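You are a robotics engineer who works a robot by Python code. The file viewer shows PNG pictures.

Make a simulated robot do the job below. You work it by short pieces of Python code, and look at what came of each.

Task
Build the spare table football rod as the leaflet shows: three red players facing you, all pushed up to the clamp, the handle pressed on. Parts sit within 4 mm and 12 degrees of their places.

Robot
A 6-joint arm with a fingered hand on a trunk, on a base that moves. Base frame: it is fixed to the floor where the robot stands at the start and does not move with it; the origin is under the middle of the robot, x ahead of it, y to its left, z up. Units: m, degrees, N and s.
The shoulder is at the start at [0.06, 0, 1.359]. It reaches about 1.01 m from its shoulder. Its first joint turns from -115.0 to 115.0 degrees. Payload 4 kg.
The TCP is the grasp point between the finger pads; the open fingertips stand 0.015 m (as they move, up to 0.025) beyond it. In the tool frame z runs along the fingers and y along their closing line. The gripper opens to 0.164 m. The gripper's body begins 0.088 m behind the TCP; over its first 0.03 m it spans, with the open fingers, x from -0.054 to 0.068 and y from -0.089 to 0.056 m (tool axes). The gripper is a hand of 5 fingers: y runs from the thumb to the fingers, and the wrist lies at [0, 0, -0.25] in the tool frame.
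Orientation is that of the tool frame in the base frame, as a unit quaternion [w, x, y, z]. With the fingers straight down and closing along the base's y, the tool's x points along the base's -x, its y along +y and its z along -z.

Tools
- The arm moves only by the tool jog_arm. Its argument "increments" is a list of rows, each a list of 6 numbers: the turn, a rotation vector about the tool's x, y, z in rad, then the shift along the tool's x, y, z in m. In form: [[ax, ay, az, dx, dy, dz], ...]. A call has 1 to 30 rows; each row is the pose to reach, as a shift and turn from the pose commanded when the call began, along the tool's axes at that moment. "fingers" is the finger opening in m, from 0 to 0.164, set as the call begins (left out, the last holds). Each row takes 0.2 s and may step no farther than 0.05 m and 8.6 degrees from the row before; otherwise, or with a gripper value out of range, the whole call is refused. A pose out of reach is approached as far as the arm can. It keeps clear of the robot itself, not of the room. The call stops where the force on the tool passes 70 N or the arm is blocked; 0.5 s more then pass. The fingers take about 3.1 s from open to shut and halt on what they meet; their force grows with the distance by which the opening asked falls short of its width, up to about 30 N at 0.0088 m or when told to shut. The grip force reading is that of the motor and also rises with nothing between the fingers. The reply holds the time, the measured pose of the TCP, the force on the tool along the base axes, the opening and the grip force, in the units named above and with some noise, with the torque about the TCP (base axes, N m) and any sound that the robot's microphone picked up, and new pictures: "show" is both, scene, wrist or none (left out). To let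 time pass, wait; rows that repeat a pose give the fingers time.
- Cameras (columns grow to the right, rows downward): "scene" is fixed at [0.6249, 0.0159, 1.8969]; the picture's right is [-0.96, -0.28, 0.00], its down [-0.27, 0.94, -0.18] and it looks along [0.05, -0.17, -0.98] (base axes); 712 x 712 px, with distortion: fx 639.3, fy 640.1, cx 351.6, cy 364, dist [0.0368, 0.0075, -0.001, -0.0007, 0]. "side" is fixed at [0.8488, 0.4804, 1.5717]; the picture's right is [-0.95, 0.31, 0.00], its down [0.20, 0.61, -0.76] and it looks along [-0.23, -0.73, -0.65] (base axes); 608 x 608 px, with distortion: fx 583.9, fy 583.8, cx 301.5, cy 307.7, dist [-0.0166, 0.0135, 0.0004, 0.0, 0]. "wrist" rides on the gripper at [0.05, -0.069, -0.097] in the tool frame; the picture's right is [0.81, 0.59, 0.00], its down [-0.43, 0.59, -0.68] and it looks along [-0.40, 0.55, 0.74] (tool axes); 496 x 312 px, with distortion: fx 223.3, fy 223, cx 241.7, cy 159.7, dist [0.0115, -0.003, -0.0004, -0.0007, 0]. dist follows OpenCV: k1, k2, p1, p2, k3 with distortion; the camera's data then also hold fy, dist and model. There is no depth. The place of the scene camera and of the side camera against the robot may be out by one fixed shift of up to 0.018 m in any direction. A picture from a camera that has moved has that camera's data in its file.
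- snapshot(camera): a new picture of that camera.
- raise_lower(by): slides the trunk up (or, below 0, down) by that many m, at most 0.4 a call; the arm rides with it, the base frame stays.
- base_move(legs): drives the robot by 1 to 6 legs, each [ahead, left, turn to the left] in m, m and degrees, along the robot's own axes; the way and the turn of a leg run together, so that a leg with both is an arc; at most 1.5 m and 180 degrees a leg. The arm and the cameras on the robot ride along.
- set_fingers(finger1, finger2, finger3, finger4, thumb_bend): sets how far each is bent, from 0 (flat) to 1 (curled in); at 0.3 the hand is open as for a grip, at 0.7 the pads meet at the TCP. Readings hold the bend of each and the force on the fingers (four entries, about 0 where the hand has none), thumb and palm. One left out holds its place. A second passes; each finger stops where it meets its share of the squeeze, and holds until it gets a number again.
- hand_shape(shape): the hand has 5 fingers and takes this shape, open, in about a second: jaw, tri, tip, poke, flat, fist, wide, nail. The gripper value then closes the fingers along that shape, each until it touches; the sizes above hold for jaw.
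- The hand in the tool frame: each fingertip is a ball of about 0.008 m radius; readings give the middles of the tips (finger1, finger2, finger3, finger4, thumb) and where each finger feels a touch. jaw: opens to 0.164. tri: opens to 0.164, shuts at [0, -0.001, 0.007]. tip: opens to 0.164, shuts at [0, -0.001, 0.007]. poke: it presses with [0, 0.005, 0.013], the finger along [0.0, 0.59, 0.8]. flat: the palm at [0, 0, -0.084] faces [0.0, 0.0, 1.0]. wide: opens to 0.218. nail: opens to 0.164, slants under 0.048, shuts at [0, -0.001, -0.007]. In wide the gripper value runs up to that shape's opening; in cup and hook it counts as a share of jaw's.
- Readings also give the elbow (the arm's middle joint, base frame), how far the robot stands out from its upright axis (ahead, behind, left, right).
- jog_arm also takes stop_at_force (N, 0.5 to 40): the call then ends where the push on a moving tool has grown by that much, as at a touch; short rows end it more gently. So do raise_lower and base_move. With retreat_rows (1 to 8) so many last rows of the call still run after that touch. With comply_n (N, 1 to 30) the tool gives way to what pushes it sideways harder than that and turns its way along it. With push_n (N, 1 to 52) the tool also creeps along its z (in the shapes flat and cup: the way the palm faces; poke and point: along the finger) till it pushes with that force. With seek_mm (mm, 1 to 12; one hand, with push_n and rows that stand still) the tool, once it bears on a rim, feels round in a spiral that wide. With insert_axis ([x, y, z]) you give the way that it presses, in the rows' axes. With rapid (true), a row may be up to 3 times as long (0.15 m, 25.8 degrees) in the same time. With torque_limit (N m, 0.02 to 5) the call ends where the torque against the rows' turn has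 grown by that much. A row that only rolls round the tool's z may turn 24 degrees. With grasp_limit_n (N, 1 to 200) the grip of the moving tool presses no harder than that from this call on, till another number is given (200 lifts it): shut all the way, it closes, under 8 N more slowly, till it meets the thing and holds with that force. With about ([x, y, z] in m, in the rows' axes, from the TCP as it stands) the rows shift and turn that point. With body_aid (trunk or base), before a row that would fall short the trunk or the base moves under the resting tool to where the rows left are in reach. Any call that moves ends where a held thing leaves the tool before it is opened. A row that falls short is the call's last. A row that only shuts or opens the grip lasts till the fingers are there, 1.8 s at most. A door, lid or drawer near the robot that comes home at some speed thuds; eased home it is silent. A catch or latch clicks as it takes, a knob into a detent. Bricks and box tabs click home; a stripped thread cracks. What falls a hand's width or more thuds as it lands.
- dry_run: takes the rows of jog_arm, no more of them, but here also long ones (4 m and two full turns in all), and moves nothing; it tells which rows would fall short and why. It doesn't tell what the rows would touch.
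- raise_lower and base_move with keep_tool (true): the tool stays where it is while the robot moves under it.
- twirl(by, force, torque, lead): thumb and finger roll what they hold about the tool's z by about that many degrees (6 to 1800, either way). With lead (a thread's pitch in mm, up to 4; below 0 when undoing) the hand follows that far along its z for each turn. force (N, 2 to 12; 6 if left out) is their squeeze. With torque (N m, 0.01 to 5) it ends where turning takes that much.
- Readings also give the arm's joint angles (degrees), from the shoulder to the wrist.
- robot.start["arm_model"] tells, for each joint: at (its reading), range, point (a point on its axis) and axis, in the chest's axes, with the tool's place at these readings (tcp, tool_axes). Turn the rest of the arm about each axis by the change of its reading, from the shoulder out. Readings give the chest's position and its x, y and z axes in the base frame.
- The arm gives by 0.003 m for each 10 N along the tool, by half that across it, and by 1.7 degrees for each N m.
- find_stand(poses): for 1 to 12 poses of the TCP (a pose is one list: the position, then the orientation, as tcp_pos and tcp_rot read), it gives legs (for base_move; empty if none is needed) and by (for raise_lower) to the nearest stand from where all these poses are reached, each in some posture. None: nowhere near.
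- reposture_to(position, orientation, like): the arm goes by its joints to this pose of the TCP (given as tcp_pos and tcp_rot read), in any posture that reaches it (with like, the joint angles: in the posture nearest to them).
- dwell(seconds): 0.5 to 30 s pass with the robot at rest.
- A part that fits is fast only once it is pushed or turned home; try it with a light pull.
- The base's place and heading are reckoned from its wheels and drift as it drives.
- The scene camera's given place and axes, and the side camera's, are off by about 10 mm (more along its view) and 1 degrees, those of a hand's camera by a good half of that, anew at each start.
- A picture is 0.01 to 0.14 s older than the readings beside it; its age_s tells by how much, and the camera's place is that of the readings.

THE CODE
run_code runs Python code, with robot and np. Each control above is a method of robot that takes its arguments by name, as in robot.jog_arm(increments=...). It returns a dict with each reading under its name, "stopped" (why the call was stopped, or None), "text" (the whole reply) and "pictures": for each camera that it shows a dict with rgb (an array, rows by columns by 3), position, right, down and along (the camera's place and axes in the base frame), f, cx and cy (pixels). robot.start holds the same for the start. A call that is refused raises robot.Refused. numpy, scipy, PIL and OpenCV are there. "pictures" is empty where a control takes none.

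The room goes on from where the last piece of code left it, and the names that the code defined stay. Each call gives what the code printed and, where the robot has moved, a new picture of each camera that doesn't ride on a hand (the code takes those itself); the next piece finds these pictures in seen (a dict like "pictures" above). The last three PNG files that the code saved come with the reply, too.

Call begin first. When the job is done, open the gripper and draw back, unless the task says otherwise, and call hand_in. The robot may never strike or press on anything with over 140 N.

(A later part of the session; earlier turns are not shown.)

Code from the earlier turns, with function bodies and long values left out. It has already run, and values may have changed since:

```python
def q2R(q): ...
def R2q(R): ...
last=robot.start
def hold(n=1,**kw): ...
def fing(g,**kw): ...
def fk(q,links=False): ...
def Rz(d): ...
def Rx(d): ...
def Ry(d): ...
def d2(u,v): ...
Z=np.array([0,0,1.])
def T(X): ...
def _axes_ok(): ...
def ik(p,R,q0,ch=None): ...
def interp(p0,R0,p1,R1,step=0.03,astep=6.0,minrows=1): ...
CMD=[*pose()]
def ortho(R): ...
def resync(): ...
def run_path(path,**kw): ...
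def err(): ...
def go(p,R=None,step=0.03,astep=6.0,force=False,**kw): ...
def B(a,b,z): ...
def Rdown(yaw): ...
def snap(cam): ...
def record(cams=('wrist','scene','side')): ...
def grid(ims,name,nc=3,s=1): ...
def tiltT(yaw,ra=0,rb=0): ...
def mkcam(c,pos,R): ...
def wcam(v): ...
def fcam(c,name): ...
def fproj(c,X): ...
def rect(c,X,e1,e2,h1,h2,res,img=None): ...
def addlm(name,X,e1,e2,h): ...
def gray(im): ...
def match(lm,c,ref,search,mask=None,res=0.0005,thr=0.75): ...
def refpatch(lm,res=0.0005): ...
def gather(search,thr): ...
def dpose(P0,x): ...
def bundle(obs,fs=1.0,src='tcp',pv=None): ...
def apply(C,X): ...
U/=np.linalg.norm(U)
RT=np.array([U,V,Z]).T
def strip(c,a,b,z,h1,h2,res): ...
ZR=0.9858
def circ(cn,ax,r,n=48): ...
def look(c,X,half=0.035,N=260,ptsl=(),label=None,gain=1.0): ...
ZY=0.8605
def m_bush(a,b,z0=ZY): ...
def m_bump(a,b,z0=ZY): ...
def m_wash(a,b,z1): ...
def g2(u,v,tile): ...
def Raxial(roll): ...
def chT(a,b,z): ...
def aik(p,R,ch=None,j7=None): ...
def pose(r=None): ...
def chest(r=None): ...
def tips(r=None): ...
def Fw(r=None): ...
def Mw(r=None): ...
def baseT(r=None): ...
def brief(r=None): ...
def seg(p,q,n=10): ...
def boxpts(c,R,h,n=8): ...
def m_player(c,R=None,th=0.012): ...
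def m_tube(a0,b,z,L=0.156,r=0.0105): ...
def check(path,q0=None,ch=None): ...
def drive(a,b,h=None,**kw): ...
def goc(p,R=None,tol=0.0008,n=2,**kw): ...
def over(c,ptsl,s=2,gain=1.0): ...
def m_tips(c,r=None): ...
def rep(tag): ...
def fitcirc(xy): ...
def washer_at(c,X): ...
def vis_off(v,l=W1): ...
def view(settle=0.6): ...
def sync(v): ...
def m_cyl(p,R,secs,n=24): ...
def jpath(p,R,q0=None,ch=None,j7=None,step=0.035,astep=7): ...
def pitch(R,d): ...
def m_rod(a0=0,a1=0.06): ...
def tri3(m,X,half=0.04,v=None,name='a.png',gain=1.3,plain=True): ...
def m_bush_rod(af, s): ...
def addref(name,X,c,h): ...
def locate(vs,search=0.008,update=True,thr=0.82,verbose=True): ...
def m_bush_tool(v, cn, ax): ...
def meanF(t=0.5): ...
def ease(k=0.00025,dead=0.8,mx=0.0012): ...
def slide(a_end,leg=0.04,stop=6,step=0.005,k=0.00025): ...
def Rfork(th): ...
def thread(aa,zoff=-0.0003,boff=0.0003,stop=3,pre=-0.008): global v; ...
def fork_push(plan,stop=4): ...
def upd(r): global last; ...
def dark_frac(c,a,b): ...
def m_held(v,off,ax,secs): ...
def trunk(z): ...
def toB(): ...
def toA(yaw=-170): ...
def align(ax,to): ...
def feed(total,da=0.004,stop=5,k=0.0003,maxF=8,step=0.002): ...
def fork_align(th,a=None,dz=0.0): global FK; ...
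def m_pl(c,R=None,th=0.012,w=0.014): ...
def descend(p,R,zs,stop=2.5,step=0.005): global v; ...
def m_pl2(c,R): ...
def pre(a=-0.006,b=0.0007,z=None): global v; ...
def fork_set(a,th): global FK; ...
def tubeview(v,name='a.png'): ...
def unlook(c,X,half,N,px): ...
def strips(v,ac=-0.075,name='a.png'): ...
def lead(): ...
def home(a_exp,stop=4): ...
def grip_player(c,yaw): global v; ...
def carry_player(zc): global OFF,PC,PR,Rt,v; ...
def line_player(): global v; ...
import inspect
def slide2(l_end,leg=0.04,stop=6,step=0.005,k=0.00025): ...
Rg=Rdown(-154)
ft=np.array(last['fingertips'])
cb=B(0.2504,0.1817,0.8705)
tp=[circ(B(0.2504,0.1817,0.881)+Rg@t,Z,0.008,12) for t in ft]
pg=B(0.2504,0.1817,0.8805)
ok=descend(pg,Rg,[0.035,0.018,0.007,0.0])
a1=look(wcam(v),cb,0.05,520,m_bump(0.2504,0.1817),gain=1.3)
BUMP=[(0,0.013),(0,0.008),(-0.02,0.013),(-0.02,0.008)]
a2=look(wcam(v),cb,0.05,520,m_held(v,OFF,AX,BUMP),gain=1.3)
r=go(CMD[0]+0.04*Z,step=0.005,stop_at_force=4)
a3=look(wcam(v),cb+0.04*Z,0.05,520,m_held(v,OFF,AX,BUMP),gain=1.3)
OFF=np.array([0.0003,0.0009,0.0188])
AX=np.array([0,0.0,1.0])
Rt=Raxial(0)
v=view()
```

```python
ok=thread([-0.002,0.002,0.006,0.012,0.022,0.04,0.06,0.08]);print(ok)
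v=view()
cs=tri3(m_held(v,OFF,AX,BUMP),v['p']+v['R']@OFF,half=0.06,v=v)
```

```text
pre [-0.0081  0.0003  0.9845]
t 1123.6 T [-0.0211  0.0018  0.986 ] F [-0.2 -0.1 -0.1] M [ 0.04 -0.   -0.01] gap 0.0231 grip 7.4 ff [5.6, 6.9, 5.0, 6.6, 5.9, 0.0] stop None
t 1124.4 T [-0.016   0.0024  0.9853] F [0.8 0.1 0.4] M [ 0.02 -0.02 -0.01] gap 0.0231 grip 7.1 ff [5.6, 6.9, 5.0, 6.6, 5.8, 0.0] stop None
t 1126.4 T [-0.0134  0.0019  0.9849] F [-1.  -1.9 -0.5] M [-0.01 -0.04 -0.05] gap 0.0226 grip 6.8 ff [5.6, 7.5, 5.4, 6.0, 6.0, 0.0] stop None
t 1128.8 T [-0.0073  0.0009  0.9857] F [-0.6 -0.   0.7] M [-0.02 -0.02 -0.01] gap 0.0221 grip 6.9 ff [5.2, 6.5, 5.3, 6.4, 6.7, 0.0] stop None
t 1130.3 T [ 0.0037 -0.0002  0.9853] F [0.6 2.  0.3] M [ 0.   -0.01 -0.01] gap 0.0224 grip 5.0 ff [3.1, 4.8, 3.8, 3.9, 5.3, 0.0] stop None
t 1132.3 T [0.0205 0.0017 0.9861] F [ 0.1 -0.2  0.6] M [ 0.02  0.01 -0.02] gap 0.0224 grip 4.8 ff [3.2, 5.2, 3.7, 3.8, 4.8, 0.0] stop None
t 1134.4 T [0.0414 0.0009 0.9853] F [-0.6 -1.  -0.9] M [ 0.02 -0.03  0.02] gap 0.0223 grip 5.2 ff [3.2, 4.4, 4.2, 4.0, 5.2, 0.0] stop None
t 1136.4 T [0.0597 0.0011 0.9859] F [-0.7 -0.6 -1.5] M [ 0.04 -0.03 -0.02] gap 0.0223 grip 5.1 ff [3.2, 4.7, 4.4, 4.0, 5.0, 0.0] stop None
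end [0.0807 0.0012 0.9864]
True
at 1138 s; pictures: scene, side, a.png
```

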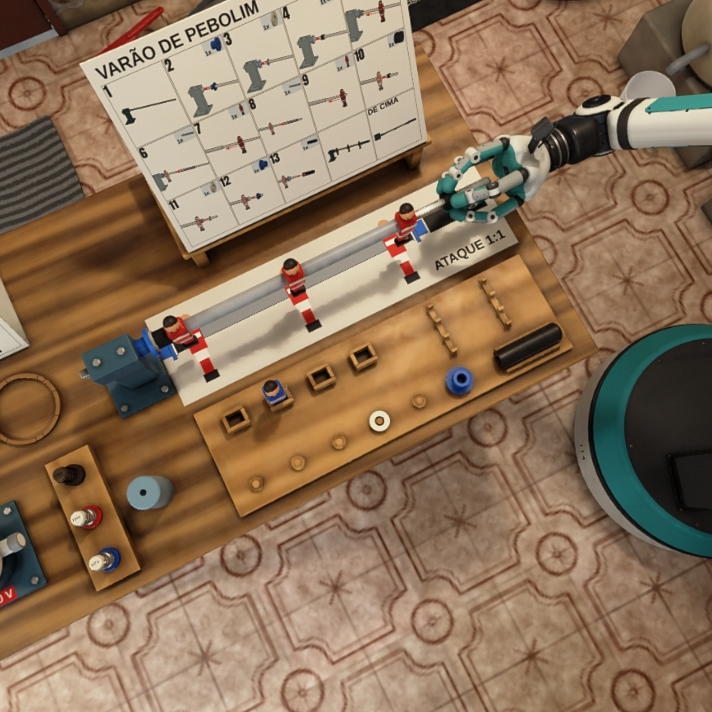

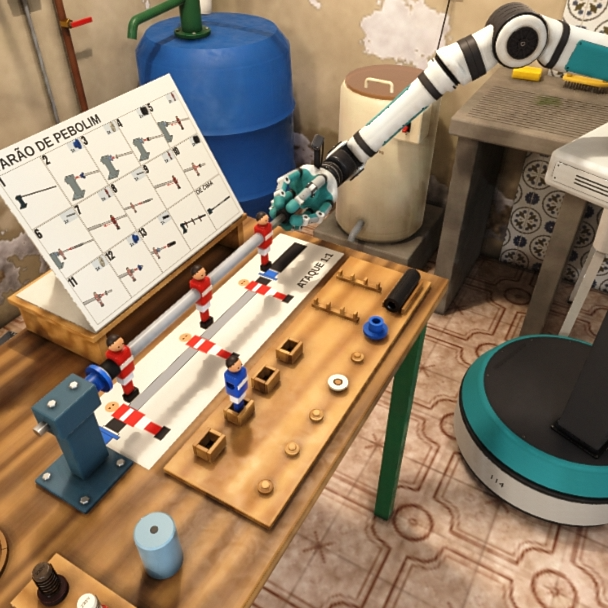

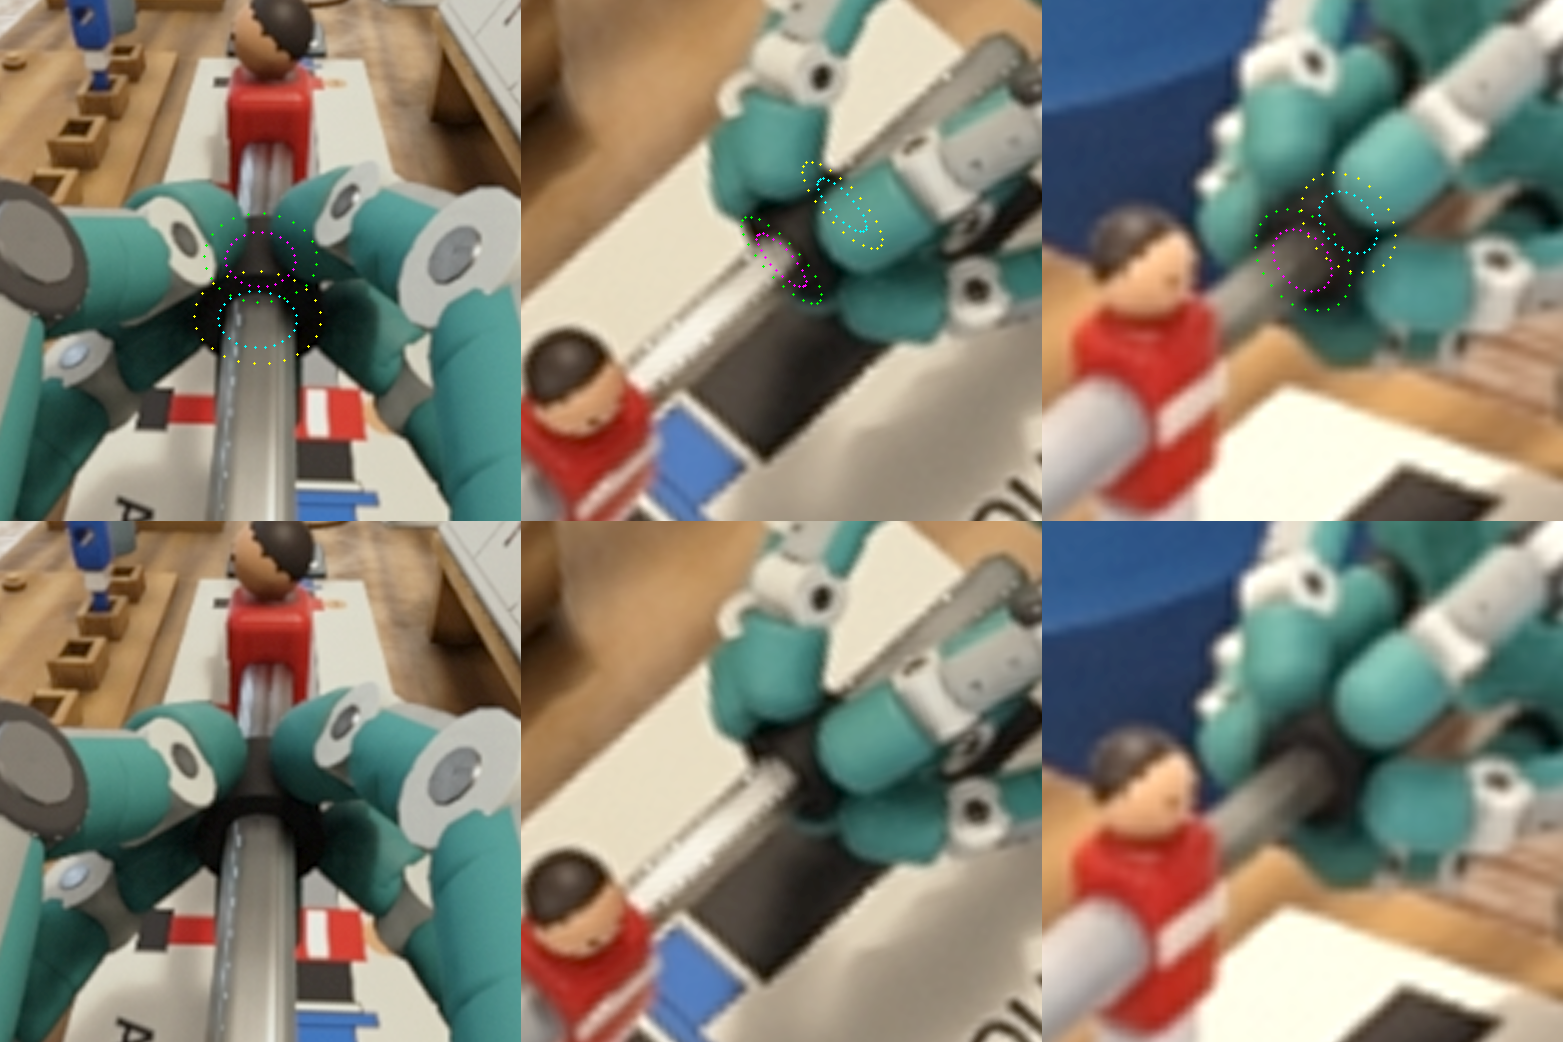

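```python
sync(v);fing(0.0445);brief()
r=go(CMD[0]-0.105*U,step=0.01,stop_at_force=4);brief()
if r['stopped']: print(r['stopped']); r=go(B(-0.045,0.0003,ZR),step=0.01,stop_at_force=4);brief()
assert T(pose()[0])[0]<-0.03
v=toA()
hold(3);print(np.array(last['fingertips']))
go(B(0.1,0.1,1.11),Rdown(-220))
ok=fork_set(0.03,30);print(ok)
v=view();cs=tri3(m_cyl(0.08,0,0,0,0) if False else m_rod(),B(0.07,0,ZR+0.02),half=0.10,v=v)
```

```text
t 1138.9 T [0.0596 0.001  0.9863] F [ 0.1  0.7 -0.3] M [-0.03 -0.02  0.05] gap 0.0442 grip 0.0 ff [0.0, 0.0, 0.0, 0.0, 0.0, 0.0] stop None
t 1143.5 T [-0.0432  0.0003  0.9861] F [0.5 0.4 0.3] M [-0.02  0.02 -0.01] gap 0.0446 grip 0.0 ff [0.0, 0.0, 0.0, 0.0, 0.0, 0.0] stop None
base [   0.218    0.646 -108.885] stopped None stands [0.441, 0.331, 0.345, 0.311]
loc OK n [12] inl 12 med 0.05 shift [4.4 2.2] deg 0.21 pv [[0.0, 0.0, -0.2]]
loc OK n [24] inl 23 med 0.08 shift [0.1 0.1] deg -0.0 pv [[0.0, 0.0, -0.3]]
[   0.2213    0.6481 -108.6752]
[[ 0.0275 -0.0105  0.0061]
 [ 0.0174  0.0252  0.0073]
 [-0.0179  0.0241  0.0066]
 [-0.0277 -0.009   0.006 ]
 [-0.0003 -0.0297  0.0057]]
t 1168.7 T [ 0.0468 -0.0013  1.003 ] F [0.2 0.5 0.4] M [ 0.   -0.01 -0.02] gap 0.0446 grip 0.1 ff [0.1, 0.0, 0.1, 0.1, 0.0, 0.1] stop None
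True
at 1169 s; pictures: scene, side, a.png
```

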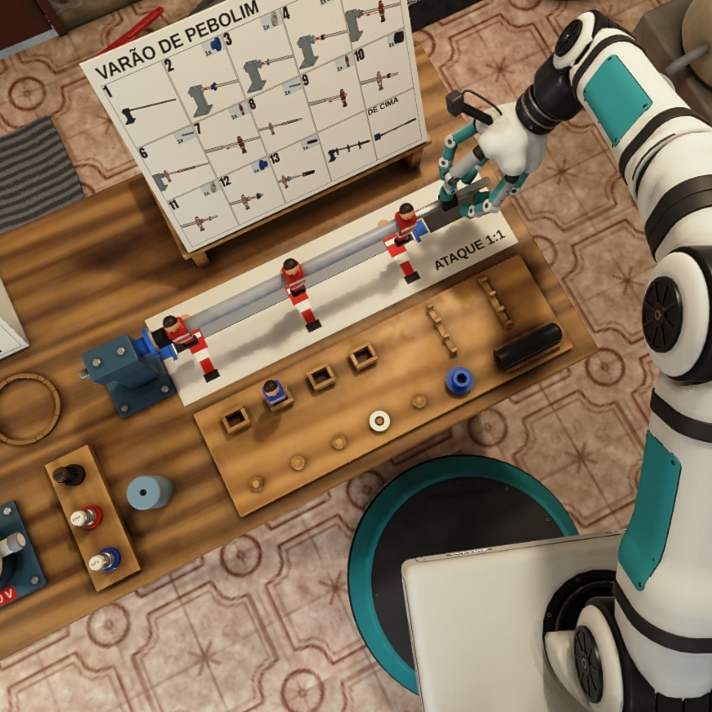

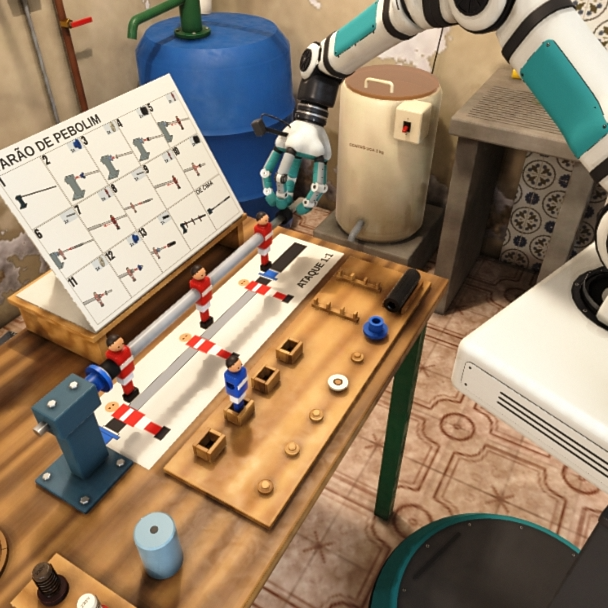

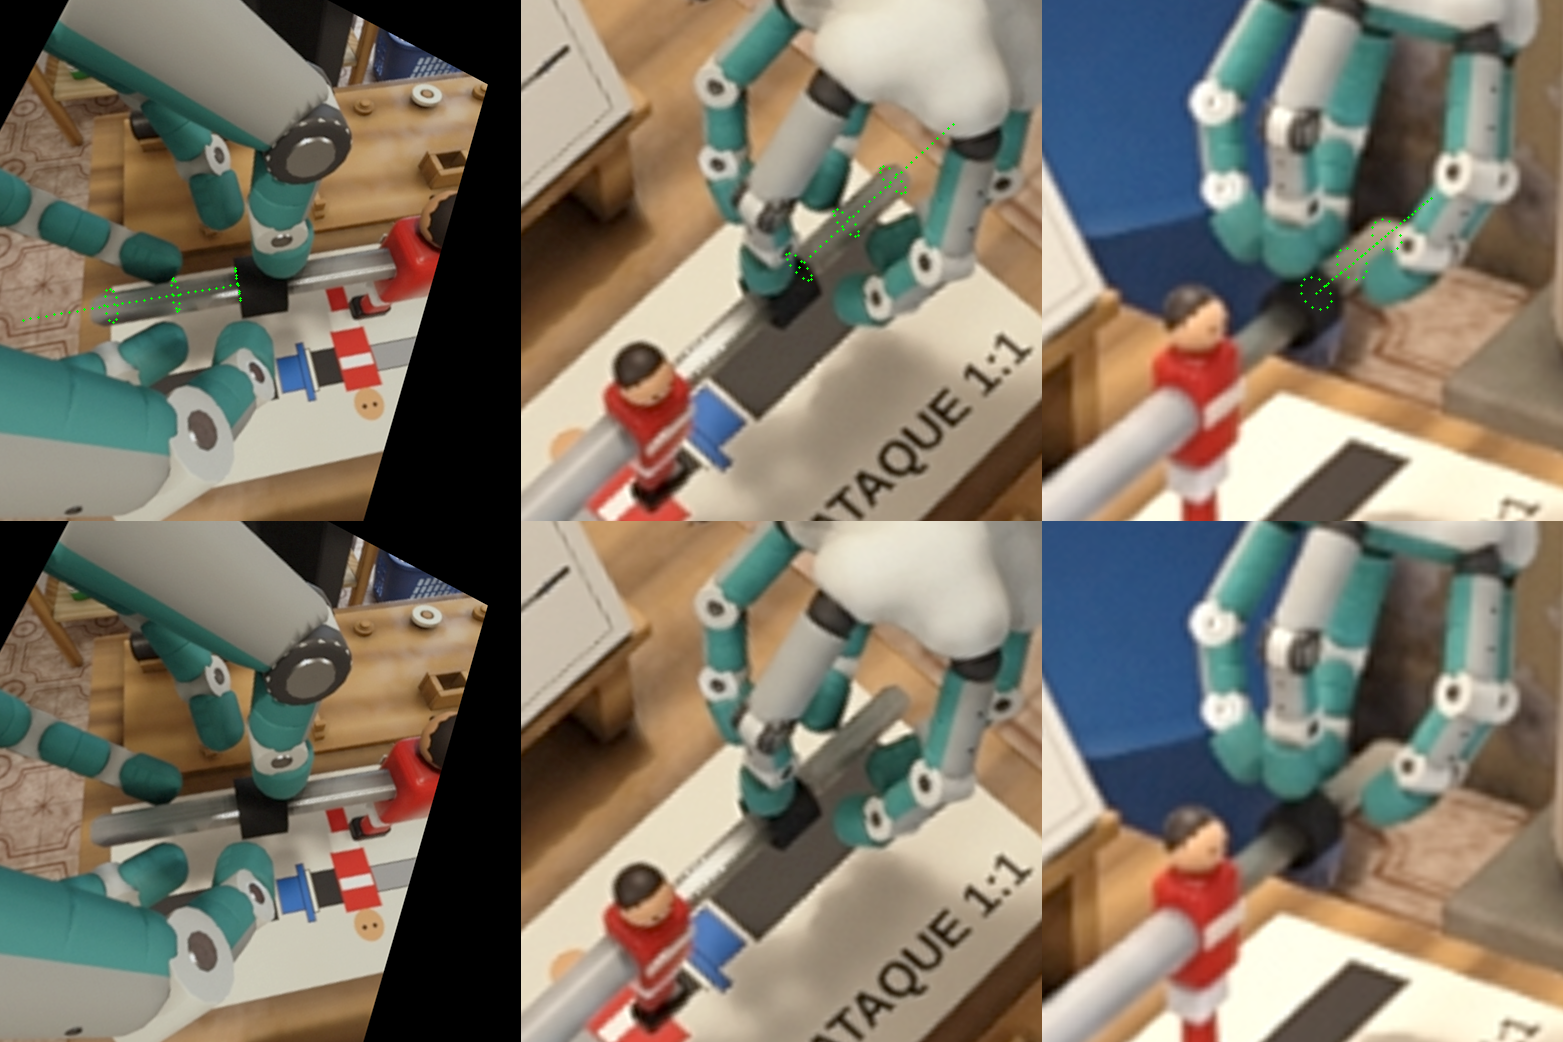

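```python
print({k:last[k] for k in last if 'bend' in k})
r=upd(robot.set_fingers(finger1=0.45,finger4=0.45,thumb_bend=0.3));hold(4);print(np.array(last['fingertips']))
ims=fork_push([(0.07,32,0.004),(0.095,34,0.003),(0.112,35,0.0015)],stop=4)
v=view();locate([v],update=False)
mb=[circ(B(0.130,0.0005,ZR),U,0.013,20),circ(B(0.110,0.0005,ZR),U,0.013,20)]
cs=tri3(mb,B(0.12,0,ZR+0.005),half=0.06,v=v)
```

```text
{'bend': [0.59, 0.59, 0.59, 0.59, 0.59]}
[[ 0.0548 -0.0161  0.0071]
 [ 0.0174  0.0252  0.0073]
 [-0.0179  0.0241  0.0066]
 [-0.0537 -0.0177  0.0068]
 [-0.0004 -0.0745  0.009 ]]
[0.0306 0.0017 0.9844] 0.07 F [-0.4  0.3 -0.3] [0.0, 0.0, 0.2, 0.0, 0.1, 0.0]
[0.0715 0.0003 0.9861] 0.095 F [ 0.1  0.7 -0.3] [0.0, 0.1, 0.0, 0.0, 0.0, 0.0]
STOPPED stopped in row 13: the force on the tool changed by as much as was asked; the commanded pose now lies on the row's line, as far along as the tool got
[0.0939 0.0018 0.9865] 0.112 F [-1.7  0.6  1.3] [0.1, 0.5, 2.1, 0.0, 0.1, 0.0]
end [0.1066 0.0007 0.9844] [-2.0921  0.5579  0.3   ] [0.0, 0.5, 2.1, 0.0, 0.1, 0.0]
loc OK n [9] inl 9 med 0.16 shift [1.1 1.3] deg -0.69 pv [[0.1, 0.1, -0.6]]
at 1183 s; pictures: scene, side, a.png
```

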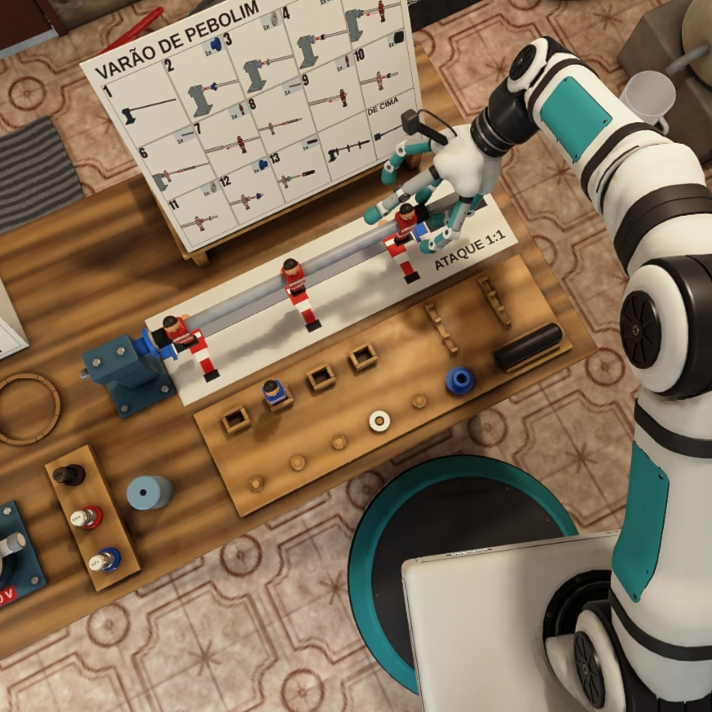

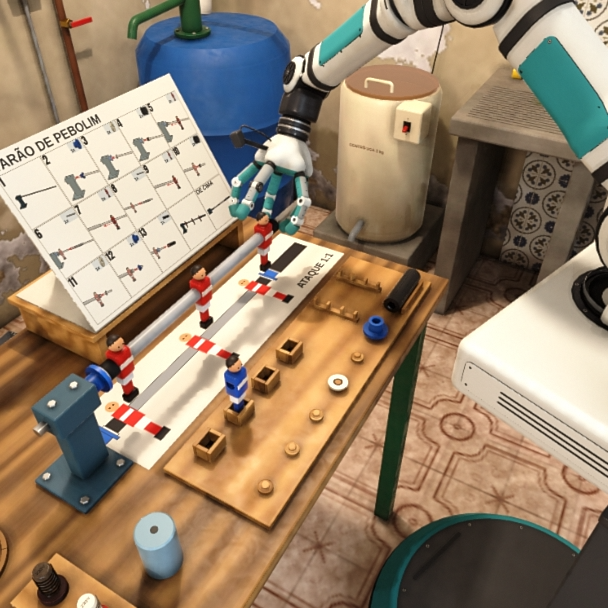

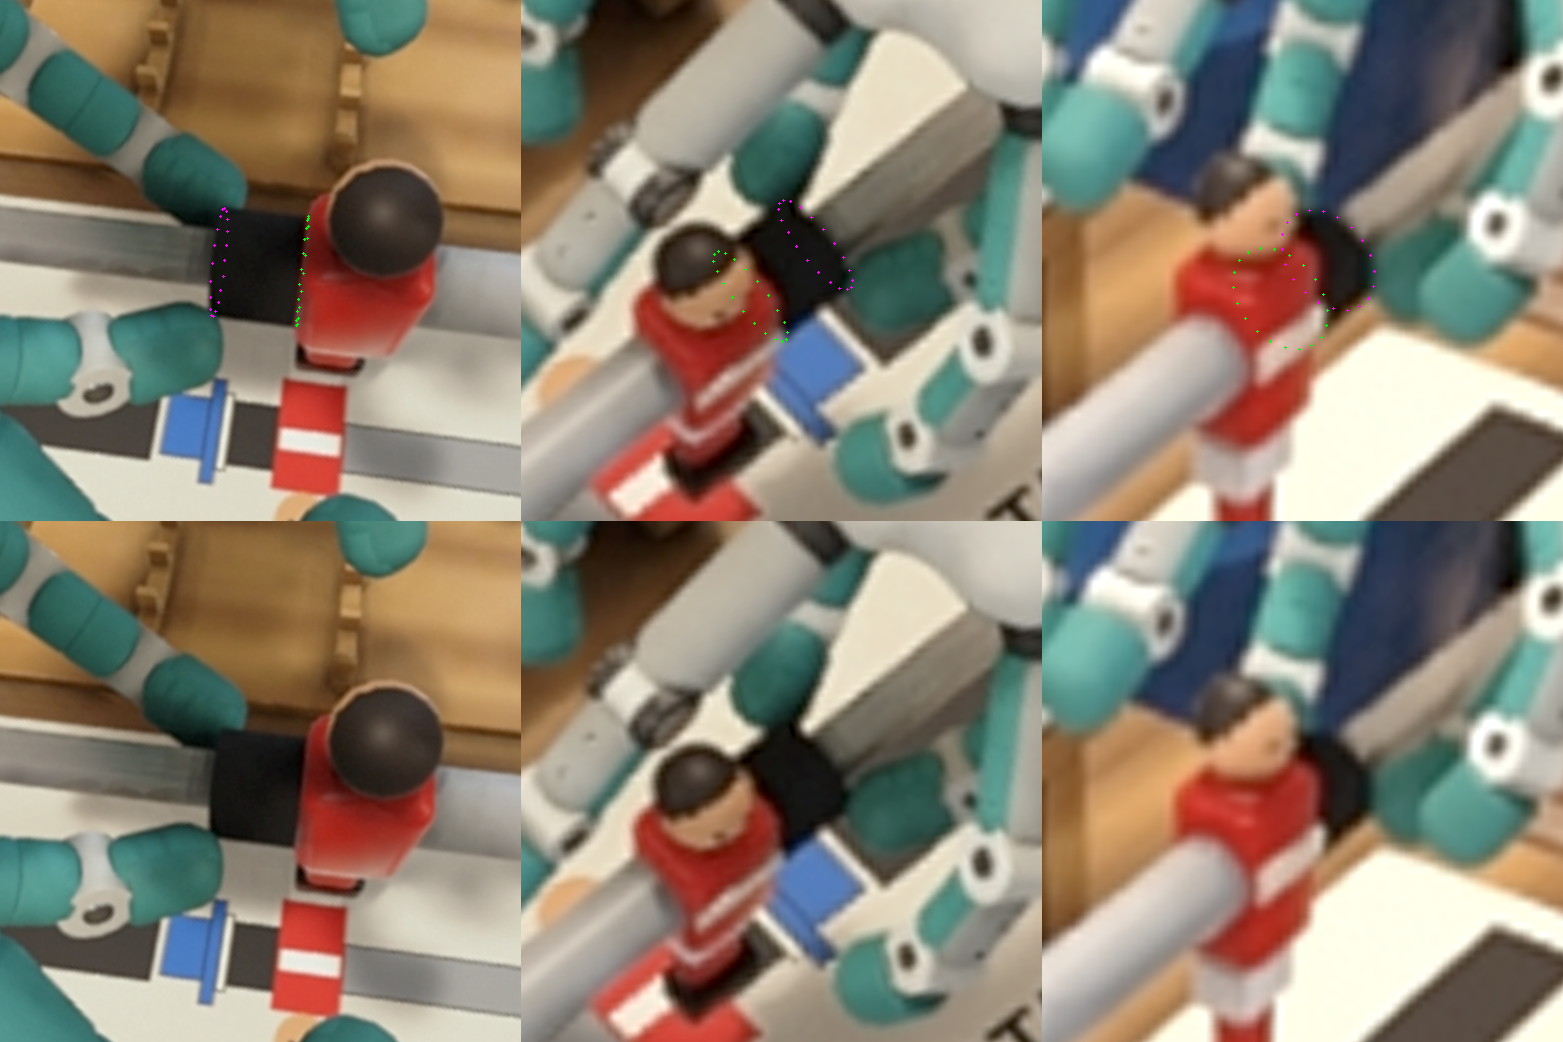

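```python
def fork_out(th):
    global v
    sync(v)
    r=go(CMD[0]-0.02*U,Rfork(min(th,33)),step=0.005)
    r=go(CMD[0]+0.10*Z,step=0.01,stop_at_force=4);brief()
    if r['stopped']: print(r['stopped'])
    assert pose()[0][2]>1.08
    go(B(0.16,0.12,1.12),Rdown(-250));go(B(0.22,0.17,1.10),Rdown(-190))
fork_out(35)
fing(0.05);hold(3)
v=view();locate([v]);sync(v);print(np.array(last['fingertips']))
Rg=Rdown(-190);go(B(0.3046,0.241,0.94),Rg,step=0.015);v=view();locate([v],update=False);sync(v);print(T(v['p']))
cw=B(0.3046,0.241,0.871)
cs=tri3(m_wash(0.3046,0.241,0.873),cw,half=0.05,v=v)
```

```text
STOPPED stopped in row 3: the held thing left the tool; the commanded pose is now the measured one
t 1188.5 T [ 0.1199 -0.0031  1.1024] F [ 0.3 -0.4 -0.6] M [0.   0.04 0.01] gap 0.0803 grip 0.0 ff [0.0, 0.0, 0.0, 0.1, 0.1, 0.1] stop None
loc OK n [41] inl 40 med 0.16 shift [0.1 0.6] deg 0.07 pv [[0.0, 0.0, 0.4]]
[[ 0.0307 -0.0113  0.0072]
 [ 0.0197  0.0264  0.007 ]
 [-0.0189  0.0267  0.0072]
 [-0.0304 -0.0101  0.0067]
 [-0.0002 -0.0331  0.0058]]
loc OK n [20] inl 19 med 0.13 shift [-0.   0.2] deg 0.0 pv [[-0.0, 0.0, -0.1]]
[0.3031 0.2427 0.94  ]
at 1201 s; pictures: scene, side, a.png
```

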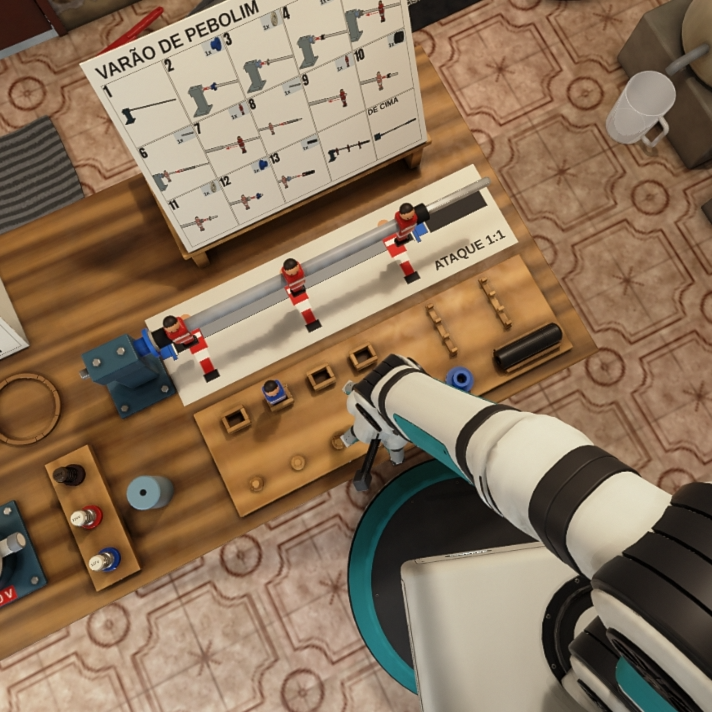

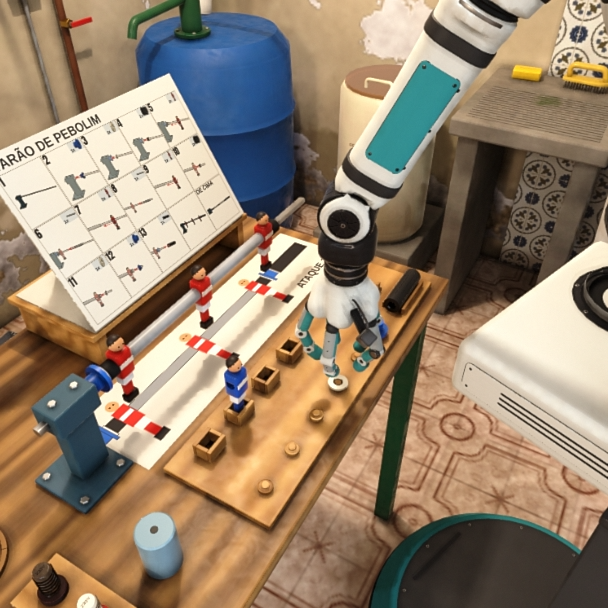

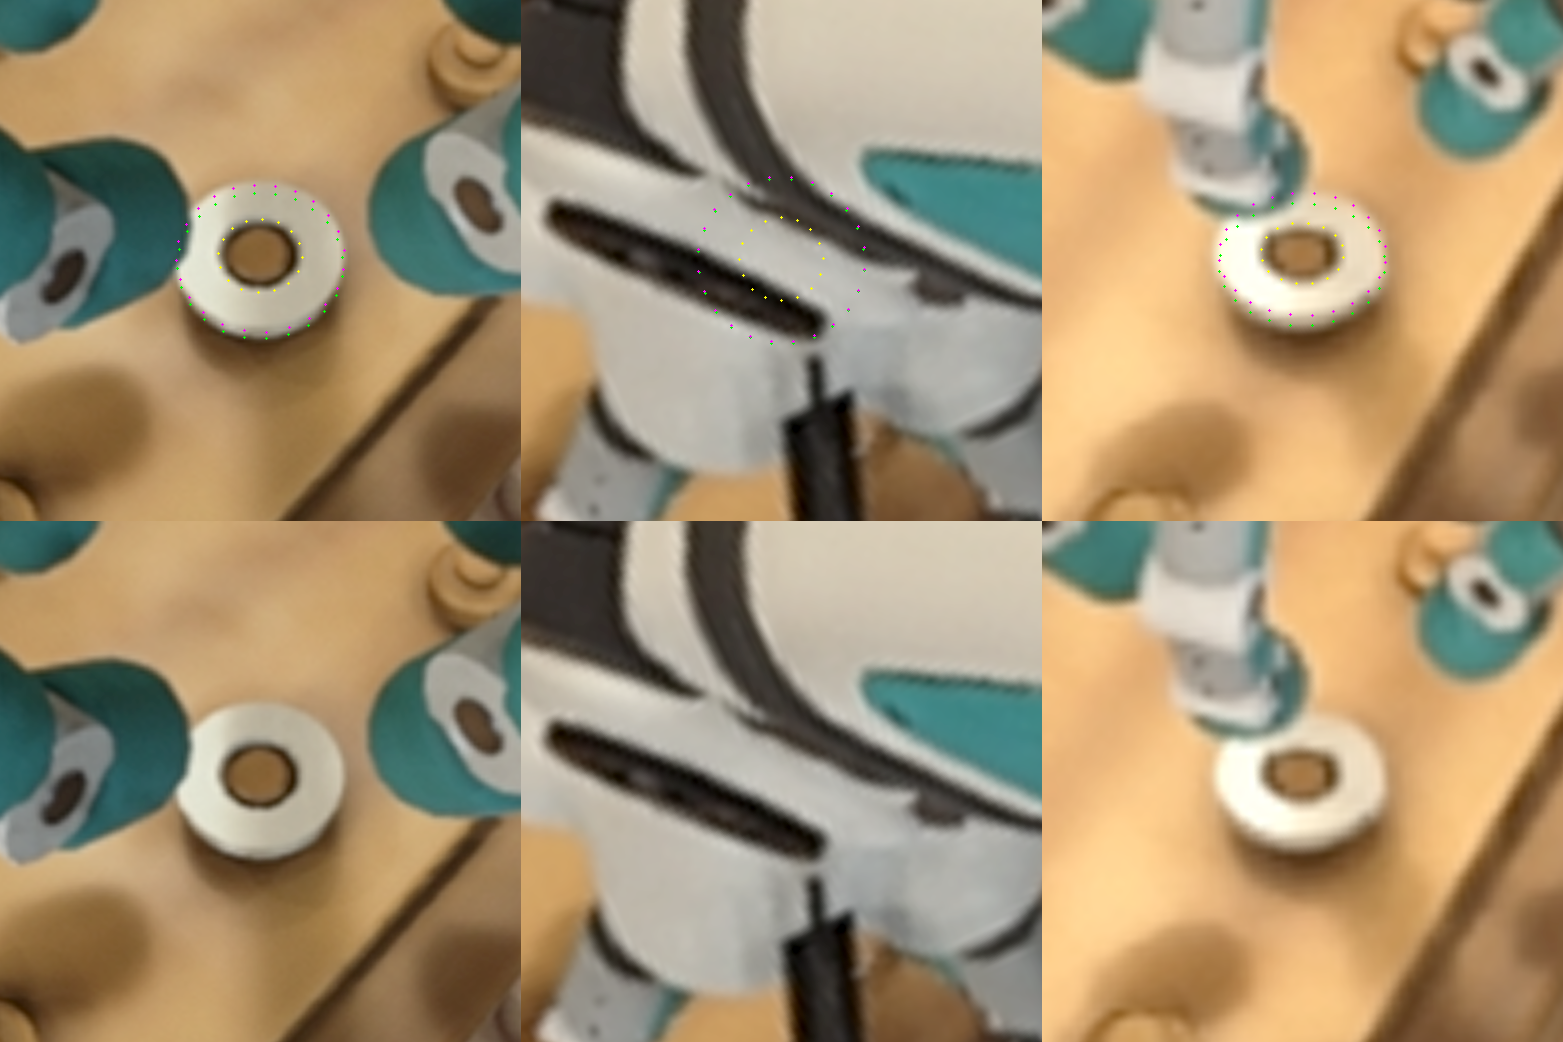

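```python
pg=B(0.3046,0.241,0.8775)
ok=descend(pg,Rg,[0.03,0.012,0.005,0.0]);print(ok)
assert ok
for i in range(2):
    if np.linalg.norm(pg-v['p'])>0.001:
        go(v['p']+0.7*(pg-v['p']),Rg,stop_at_force=2.5);v=view();locate([v],update=False,verbose=False);sync(v);print(T(v['p']))
a1=look(wcam(v),cw,0.05,520,m_wash(0.3046,0.241,0.873),gain=1.3)
fing(0.041);hold(3)
hold(8,fingers=0.0,grasp_limit_n=6);hold(4);brief();print(np.array(last['fingertips']),last.get('touch'))
v=view();locate([v],update=False);sync(v);print(T(v['p']))
OFF=v['R'].T@(B(0.3046,0.241,0.869)-v['p']);AX=v['R'].T@(-Z);print(OFF,AX)
WASH=[(0,0.016),(0,0.008),(-0.004,0.016),(-0.004,0.008)]
a2=look(wcam(v),cw,0.05,520,m_held(v,OFF,AX,WASH),gain=1.3)
r=go(CMD[0]+0.03*Z,step=0.003,stop_at_force=4);brief();v=view();sync(v)
a3=look(wcam(v),cw+0.03*Z,0.05,520,m_held(v,OFF,AX,WASH),gain=1.3)
grid([a1,a2,a3],'a.png',3)
```

```text
0.03 [0.3041 0.2382 0.9066] [0.0, 0.0, 0.1, 0.1, 0.0, 0.0]
too few landmarks [2]
0.012 [0.3062 0.2421 0.8895] [0.1, 0.0, 0.0, 0.0, 0.0, 0.1]
too few landmarks [1]
0.005 [0.3048 0.2406 0.8827] [0.1, 0.1, 0.0, 0.0, 0.0, 0.0]
too few landmarks [0]
0.0 [0.3035 0.2406 0.8782] [0.0, 0.1, 0.0, 0.0, 0.0, 0.0]
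True
too few landmarks [0]
[0.3048 0.2409 0.8774]
t 1214.9 T [0.3041 0.241  0.8773] F [ 0.2  0.4 -0.1] M [ 0.   -0.01 -0.02] gap 0.0247 grip 6.3 ff [5.3, 5.9, 6.2, 5.1, 7.0, 0.0] stop None
[[ 0.0185 -0.0056  0.0063]
 [ 0.0121  0.0178  0.0067]
 [-0.0135  0.0173  0.0065]
 [-0.0201 -0.0056  0.0059]
 [ 0.0004 -0.0198  0.0075]] [[0.0139, -0.0035, 0.0057], [0.0093, 0.0131, 0.0077], [-0.0096, 0.0136, 0.0068], [-0.0149, -0.0055, 0.0057], [-0.0002, -0.0141, 0.0064]]
too few landmarks [1]
[0.3048 0.2409 0.8774]
[-0.0003 -0.      0.0084] [-0.0021  0.0015  1.    ]
t 1218.7 T [0.3044 0.2411 0.905 ] F [-0.2 -0.6  0.3] M [0.01 0.   0.  ] gap 0.0247 grip 5.9 ff [5.7, 6.0, 6.1, 5.0, 7.0, 0.0] stop None
at 1219 s; pictures: scene, side, a.png
```

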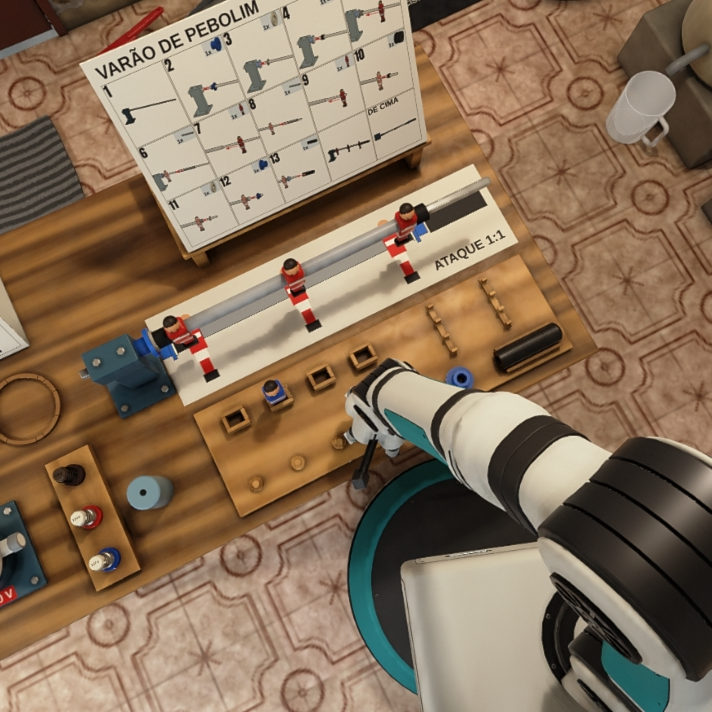

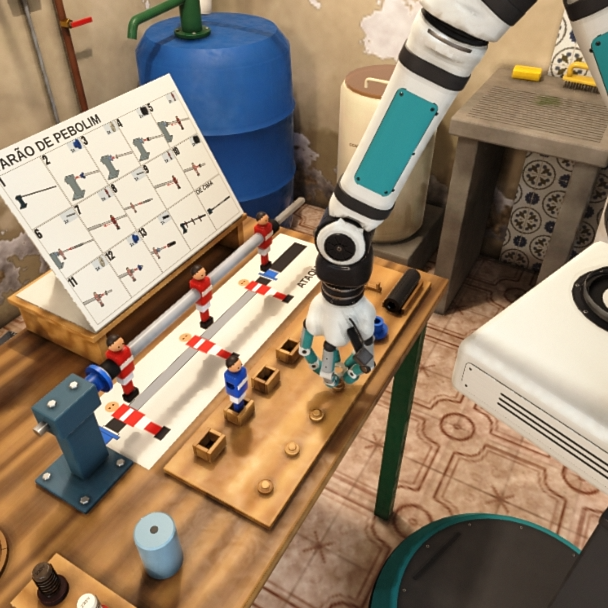

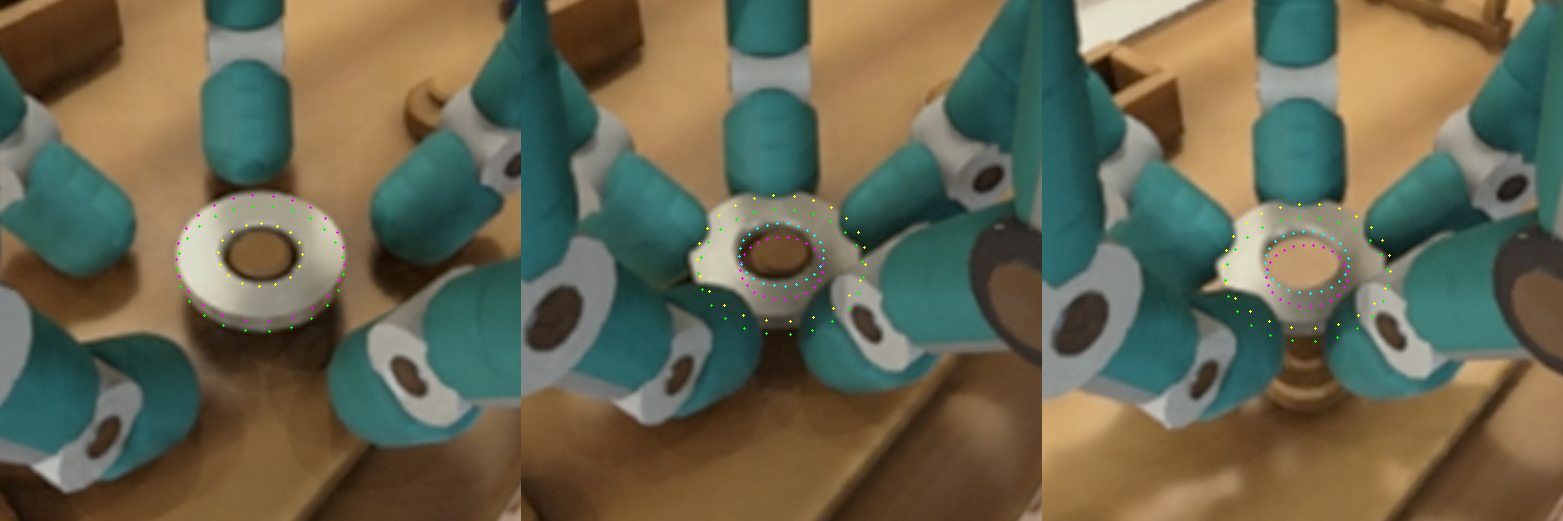

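```python
go(B(0.3046,0.241,1.06),step=0.02)
v=toB()
OFF=np.array([0.0003,0.0010,0.0083]);AX=np.array([0,0.0,1.0]);Rt=Raxial(0)
go(B(-0.045,0.0003,ZR+0.03)-Rt@OFF,Rt,step=0.015);go(B(-0.022,0.0003,ZR)-Rt@OFF,Rt,step=0.008);brief()
v=view();print('read',T(v['p']+v['R']@OFF));locate([v],update=False);print('vis',T(v['p']+v['R']@OFF))
cs=tri3(m_held(v,OFF,AX,WASH)+m_rod(),v['p']+v['R']@OFF,half=0.04,v=v)
```

```text
loc OK n [25] inl 24 med 0.09 shift [ 0.1 -0.3] deg -0.11 pv [[0.0, -0.0, -0.3]]
base [  -0.482    0.595 -108.307] stopped None stands [0.447, 0.32, 0.334, 0.317]
loc OK n [17] inl 17 med 0.12 shift [-0.9  6.8] deg 0.14 pv [[-0.0, 0.0, 0.3]]
loc OK n [36] inl 36 med 0.13 shift [-0.4  0.3] deg -0.0 pv [[-0.0, 0.0, 0.6]]
[  -0.4852    0.6009 -108.1662]
t 1233.8 T [-0.0928  0.0064  1.0771] F [-0.4  0.1 -0.3] M [-0.02  0.01 -0.02] gap 0.0242 grip 6.6 ff [4.9, 6.1, 5.9, 5.0, 6.7, 0.0] stop None
t 1237.1 T [-0.0294  0.0019  0.9874] F [-0.8 -0.2  0.4] M [ 0.01  0.02 -0.01] gap 0.0244 grip 5.2 ff [5.2, 6.2, 6.0, 5.4, 6.8, 0.0] stop None
read [-0.0212  0.0018  0.987 ]
loc OK n [23] inl 21 med 0.15 shift [-1.2  0.1] deg -0.03 pv [[-0.1, 0.0, 0.9]]
vis [-0.0225  0.0019  0.988 ]
at 1238 s; pictures: scene, side, a.png
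```

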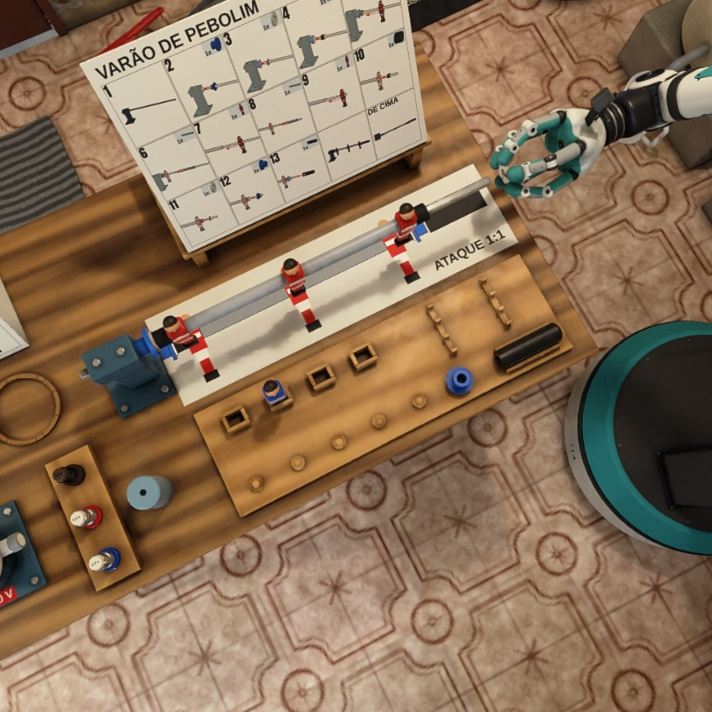

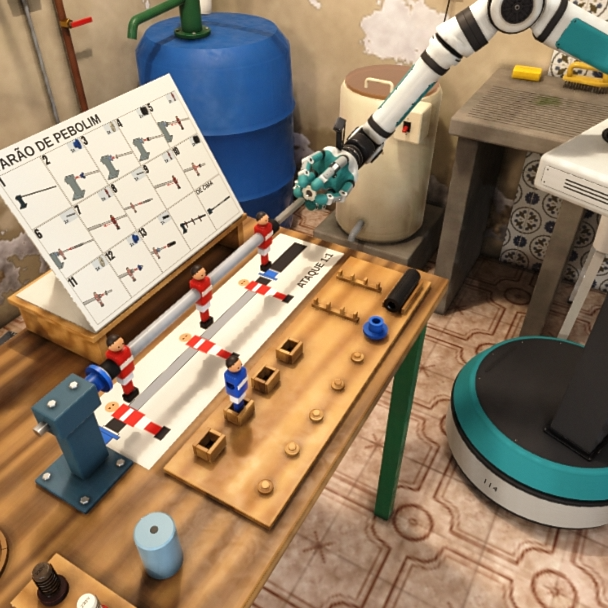

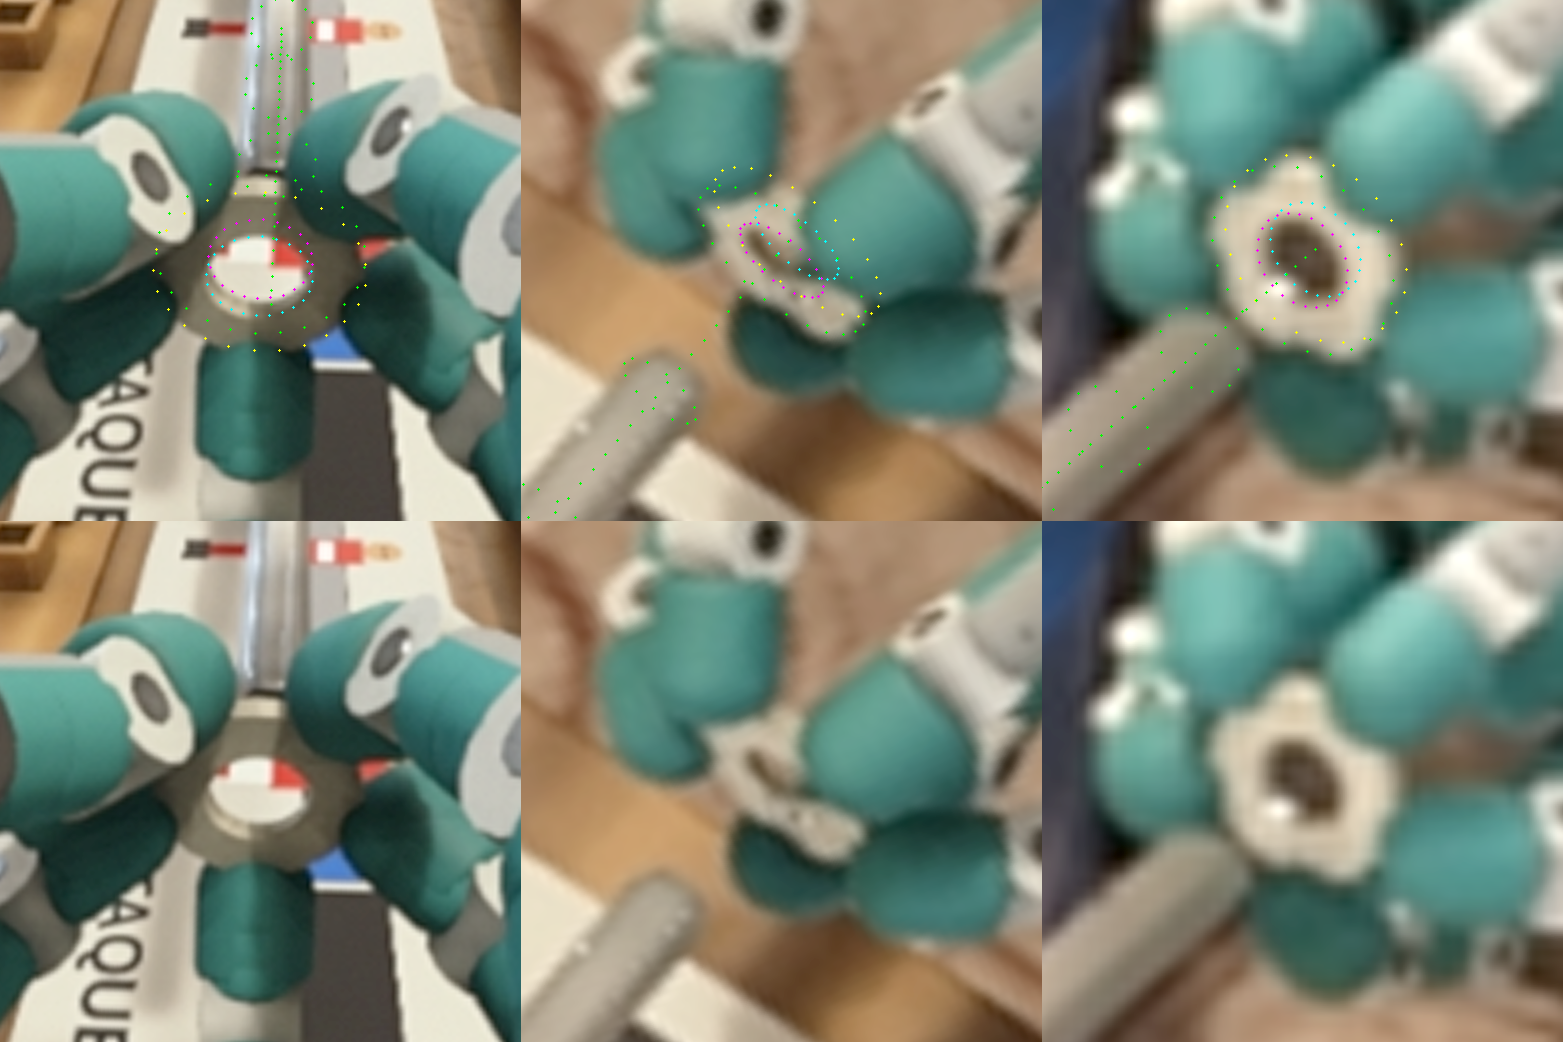

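```python
ok=thread([-0.002,0.002,0.006,0.012,0.022,0.04,0.06,0.072],stop=2.5);print(ok)
v=view()
cs=tri3(m_held(v,OFF,AX,WASH),v['p']+v['R']@OFF,half=0.06,v=v)
```

```text
pre [-0.0077  0.0008  0.9842]
t 1240.3 T [-0.0098 -0.0008  0.9872] F [-1.1 -0.5  0.3] M [-0.03 -0.   -0.02] gap 0.0245 grip 6.2 ff [5.7, 6.1, 5.9, 5.2, 7.2, 0.0] stop None
t 1241.1 T [-0.0065 -0.0004  0.9853] F [ 0.4 -0.   0. ] M [ 0.01  0.02 -0.01] gap 0.0245 grip 5.7 ff [5.7, 6.2, 5.9, 5.2, 7.2, 0.0] stop None
STOPPED stopped in row 3: the force on the tool changed by as much as was asked; the commanded pose now lies on the row's line, as far along as the tool got
t 1243.2 T [-0.003   0.0002  0.9873] F [-0.2  0.4  0.3] M [0.02 0.02 0.01] gap 0.0248 grip 6.1 ff [5.2, 5.7, 6.4, 5.8, 7.4, 0.0] stop stopped in row 3: the force on the tool changed by as much as was asked; the commanded pose now lies on the row's line, as far along as the tool got
False
at 1244 s; pictures: scene, side, a.png
```

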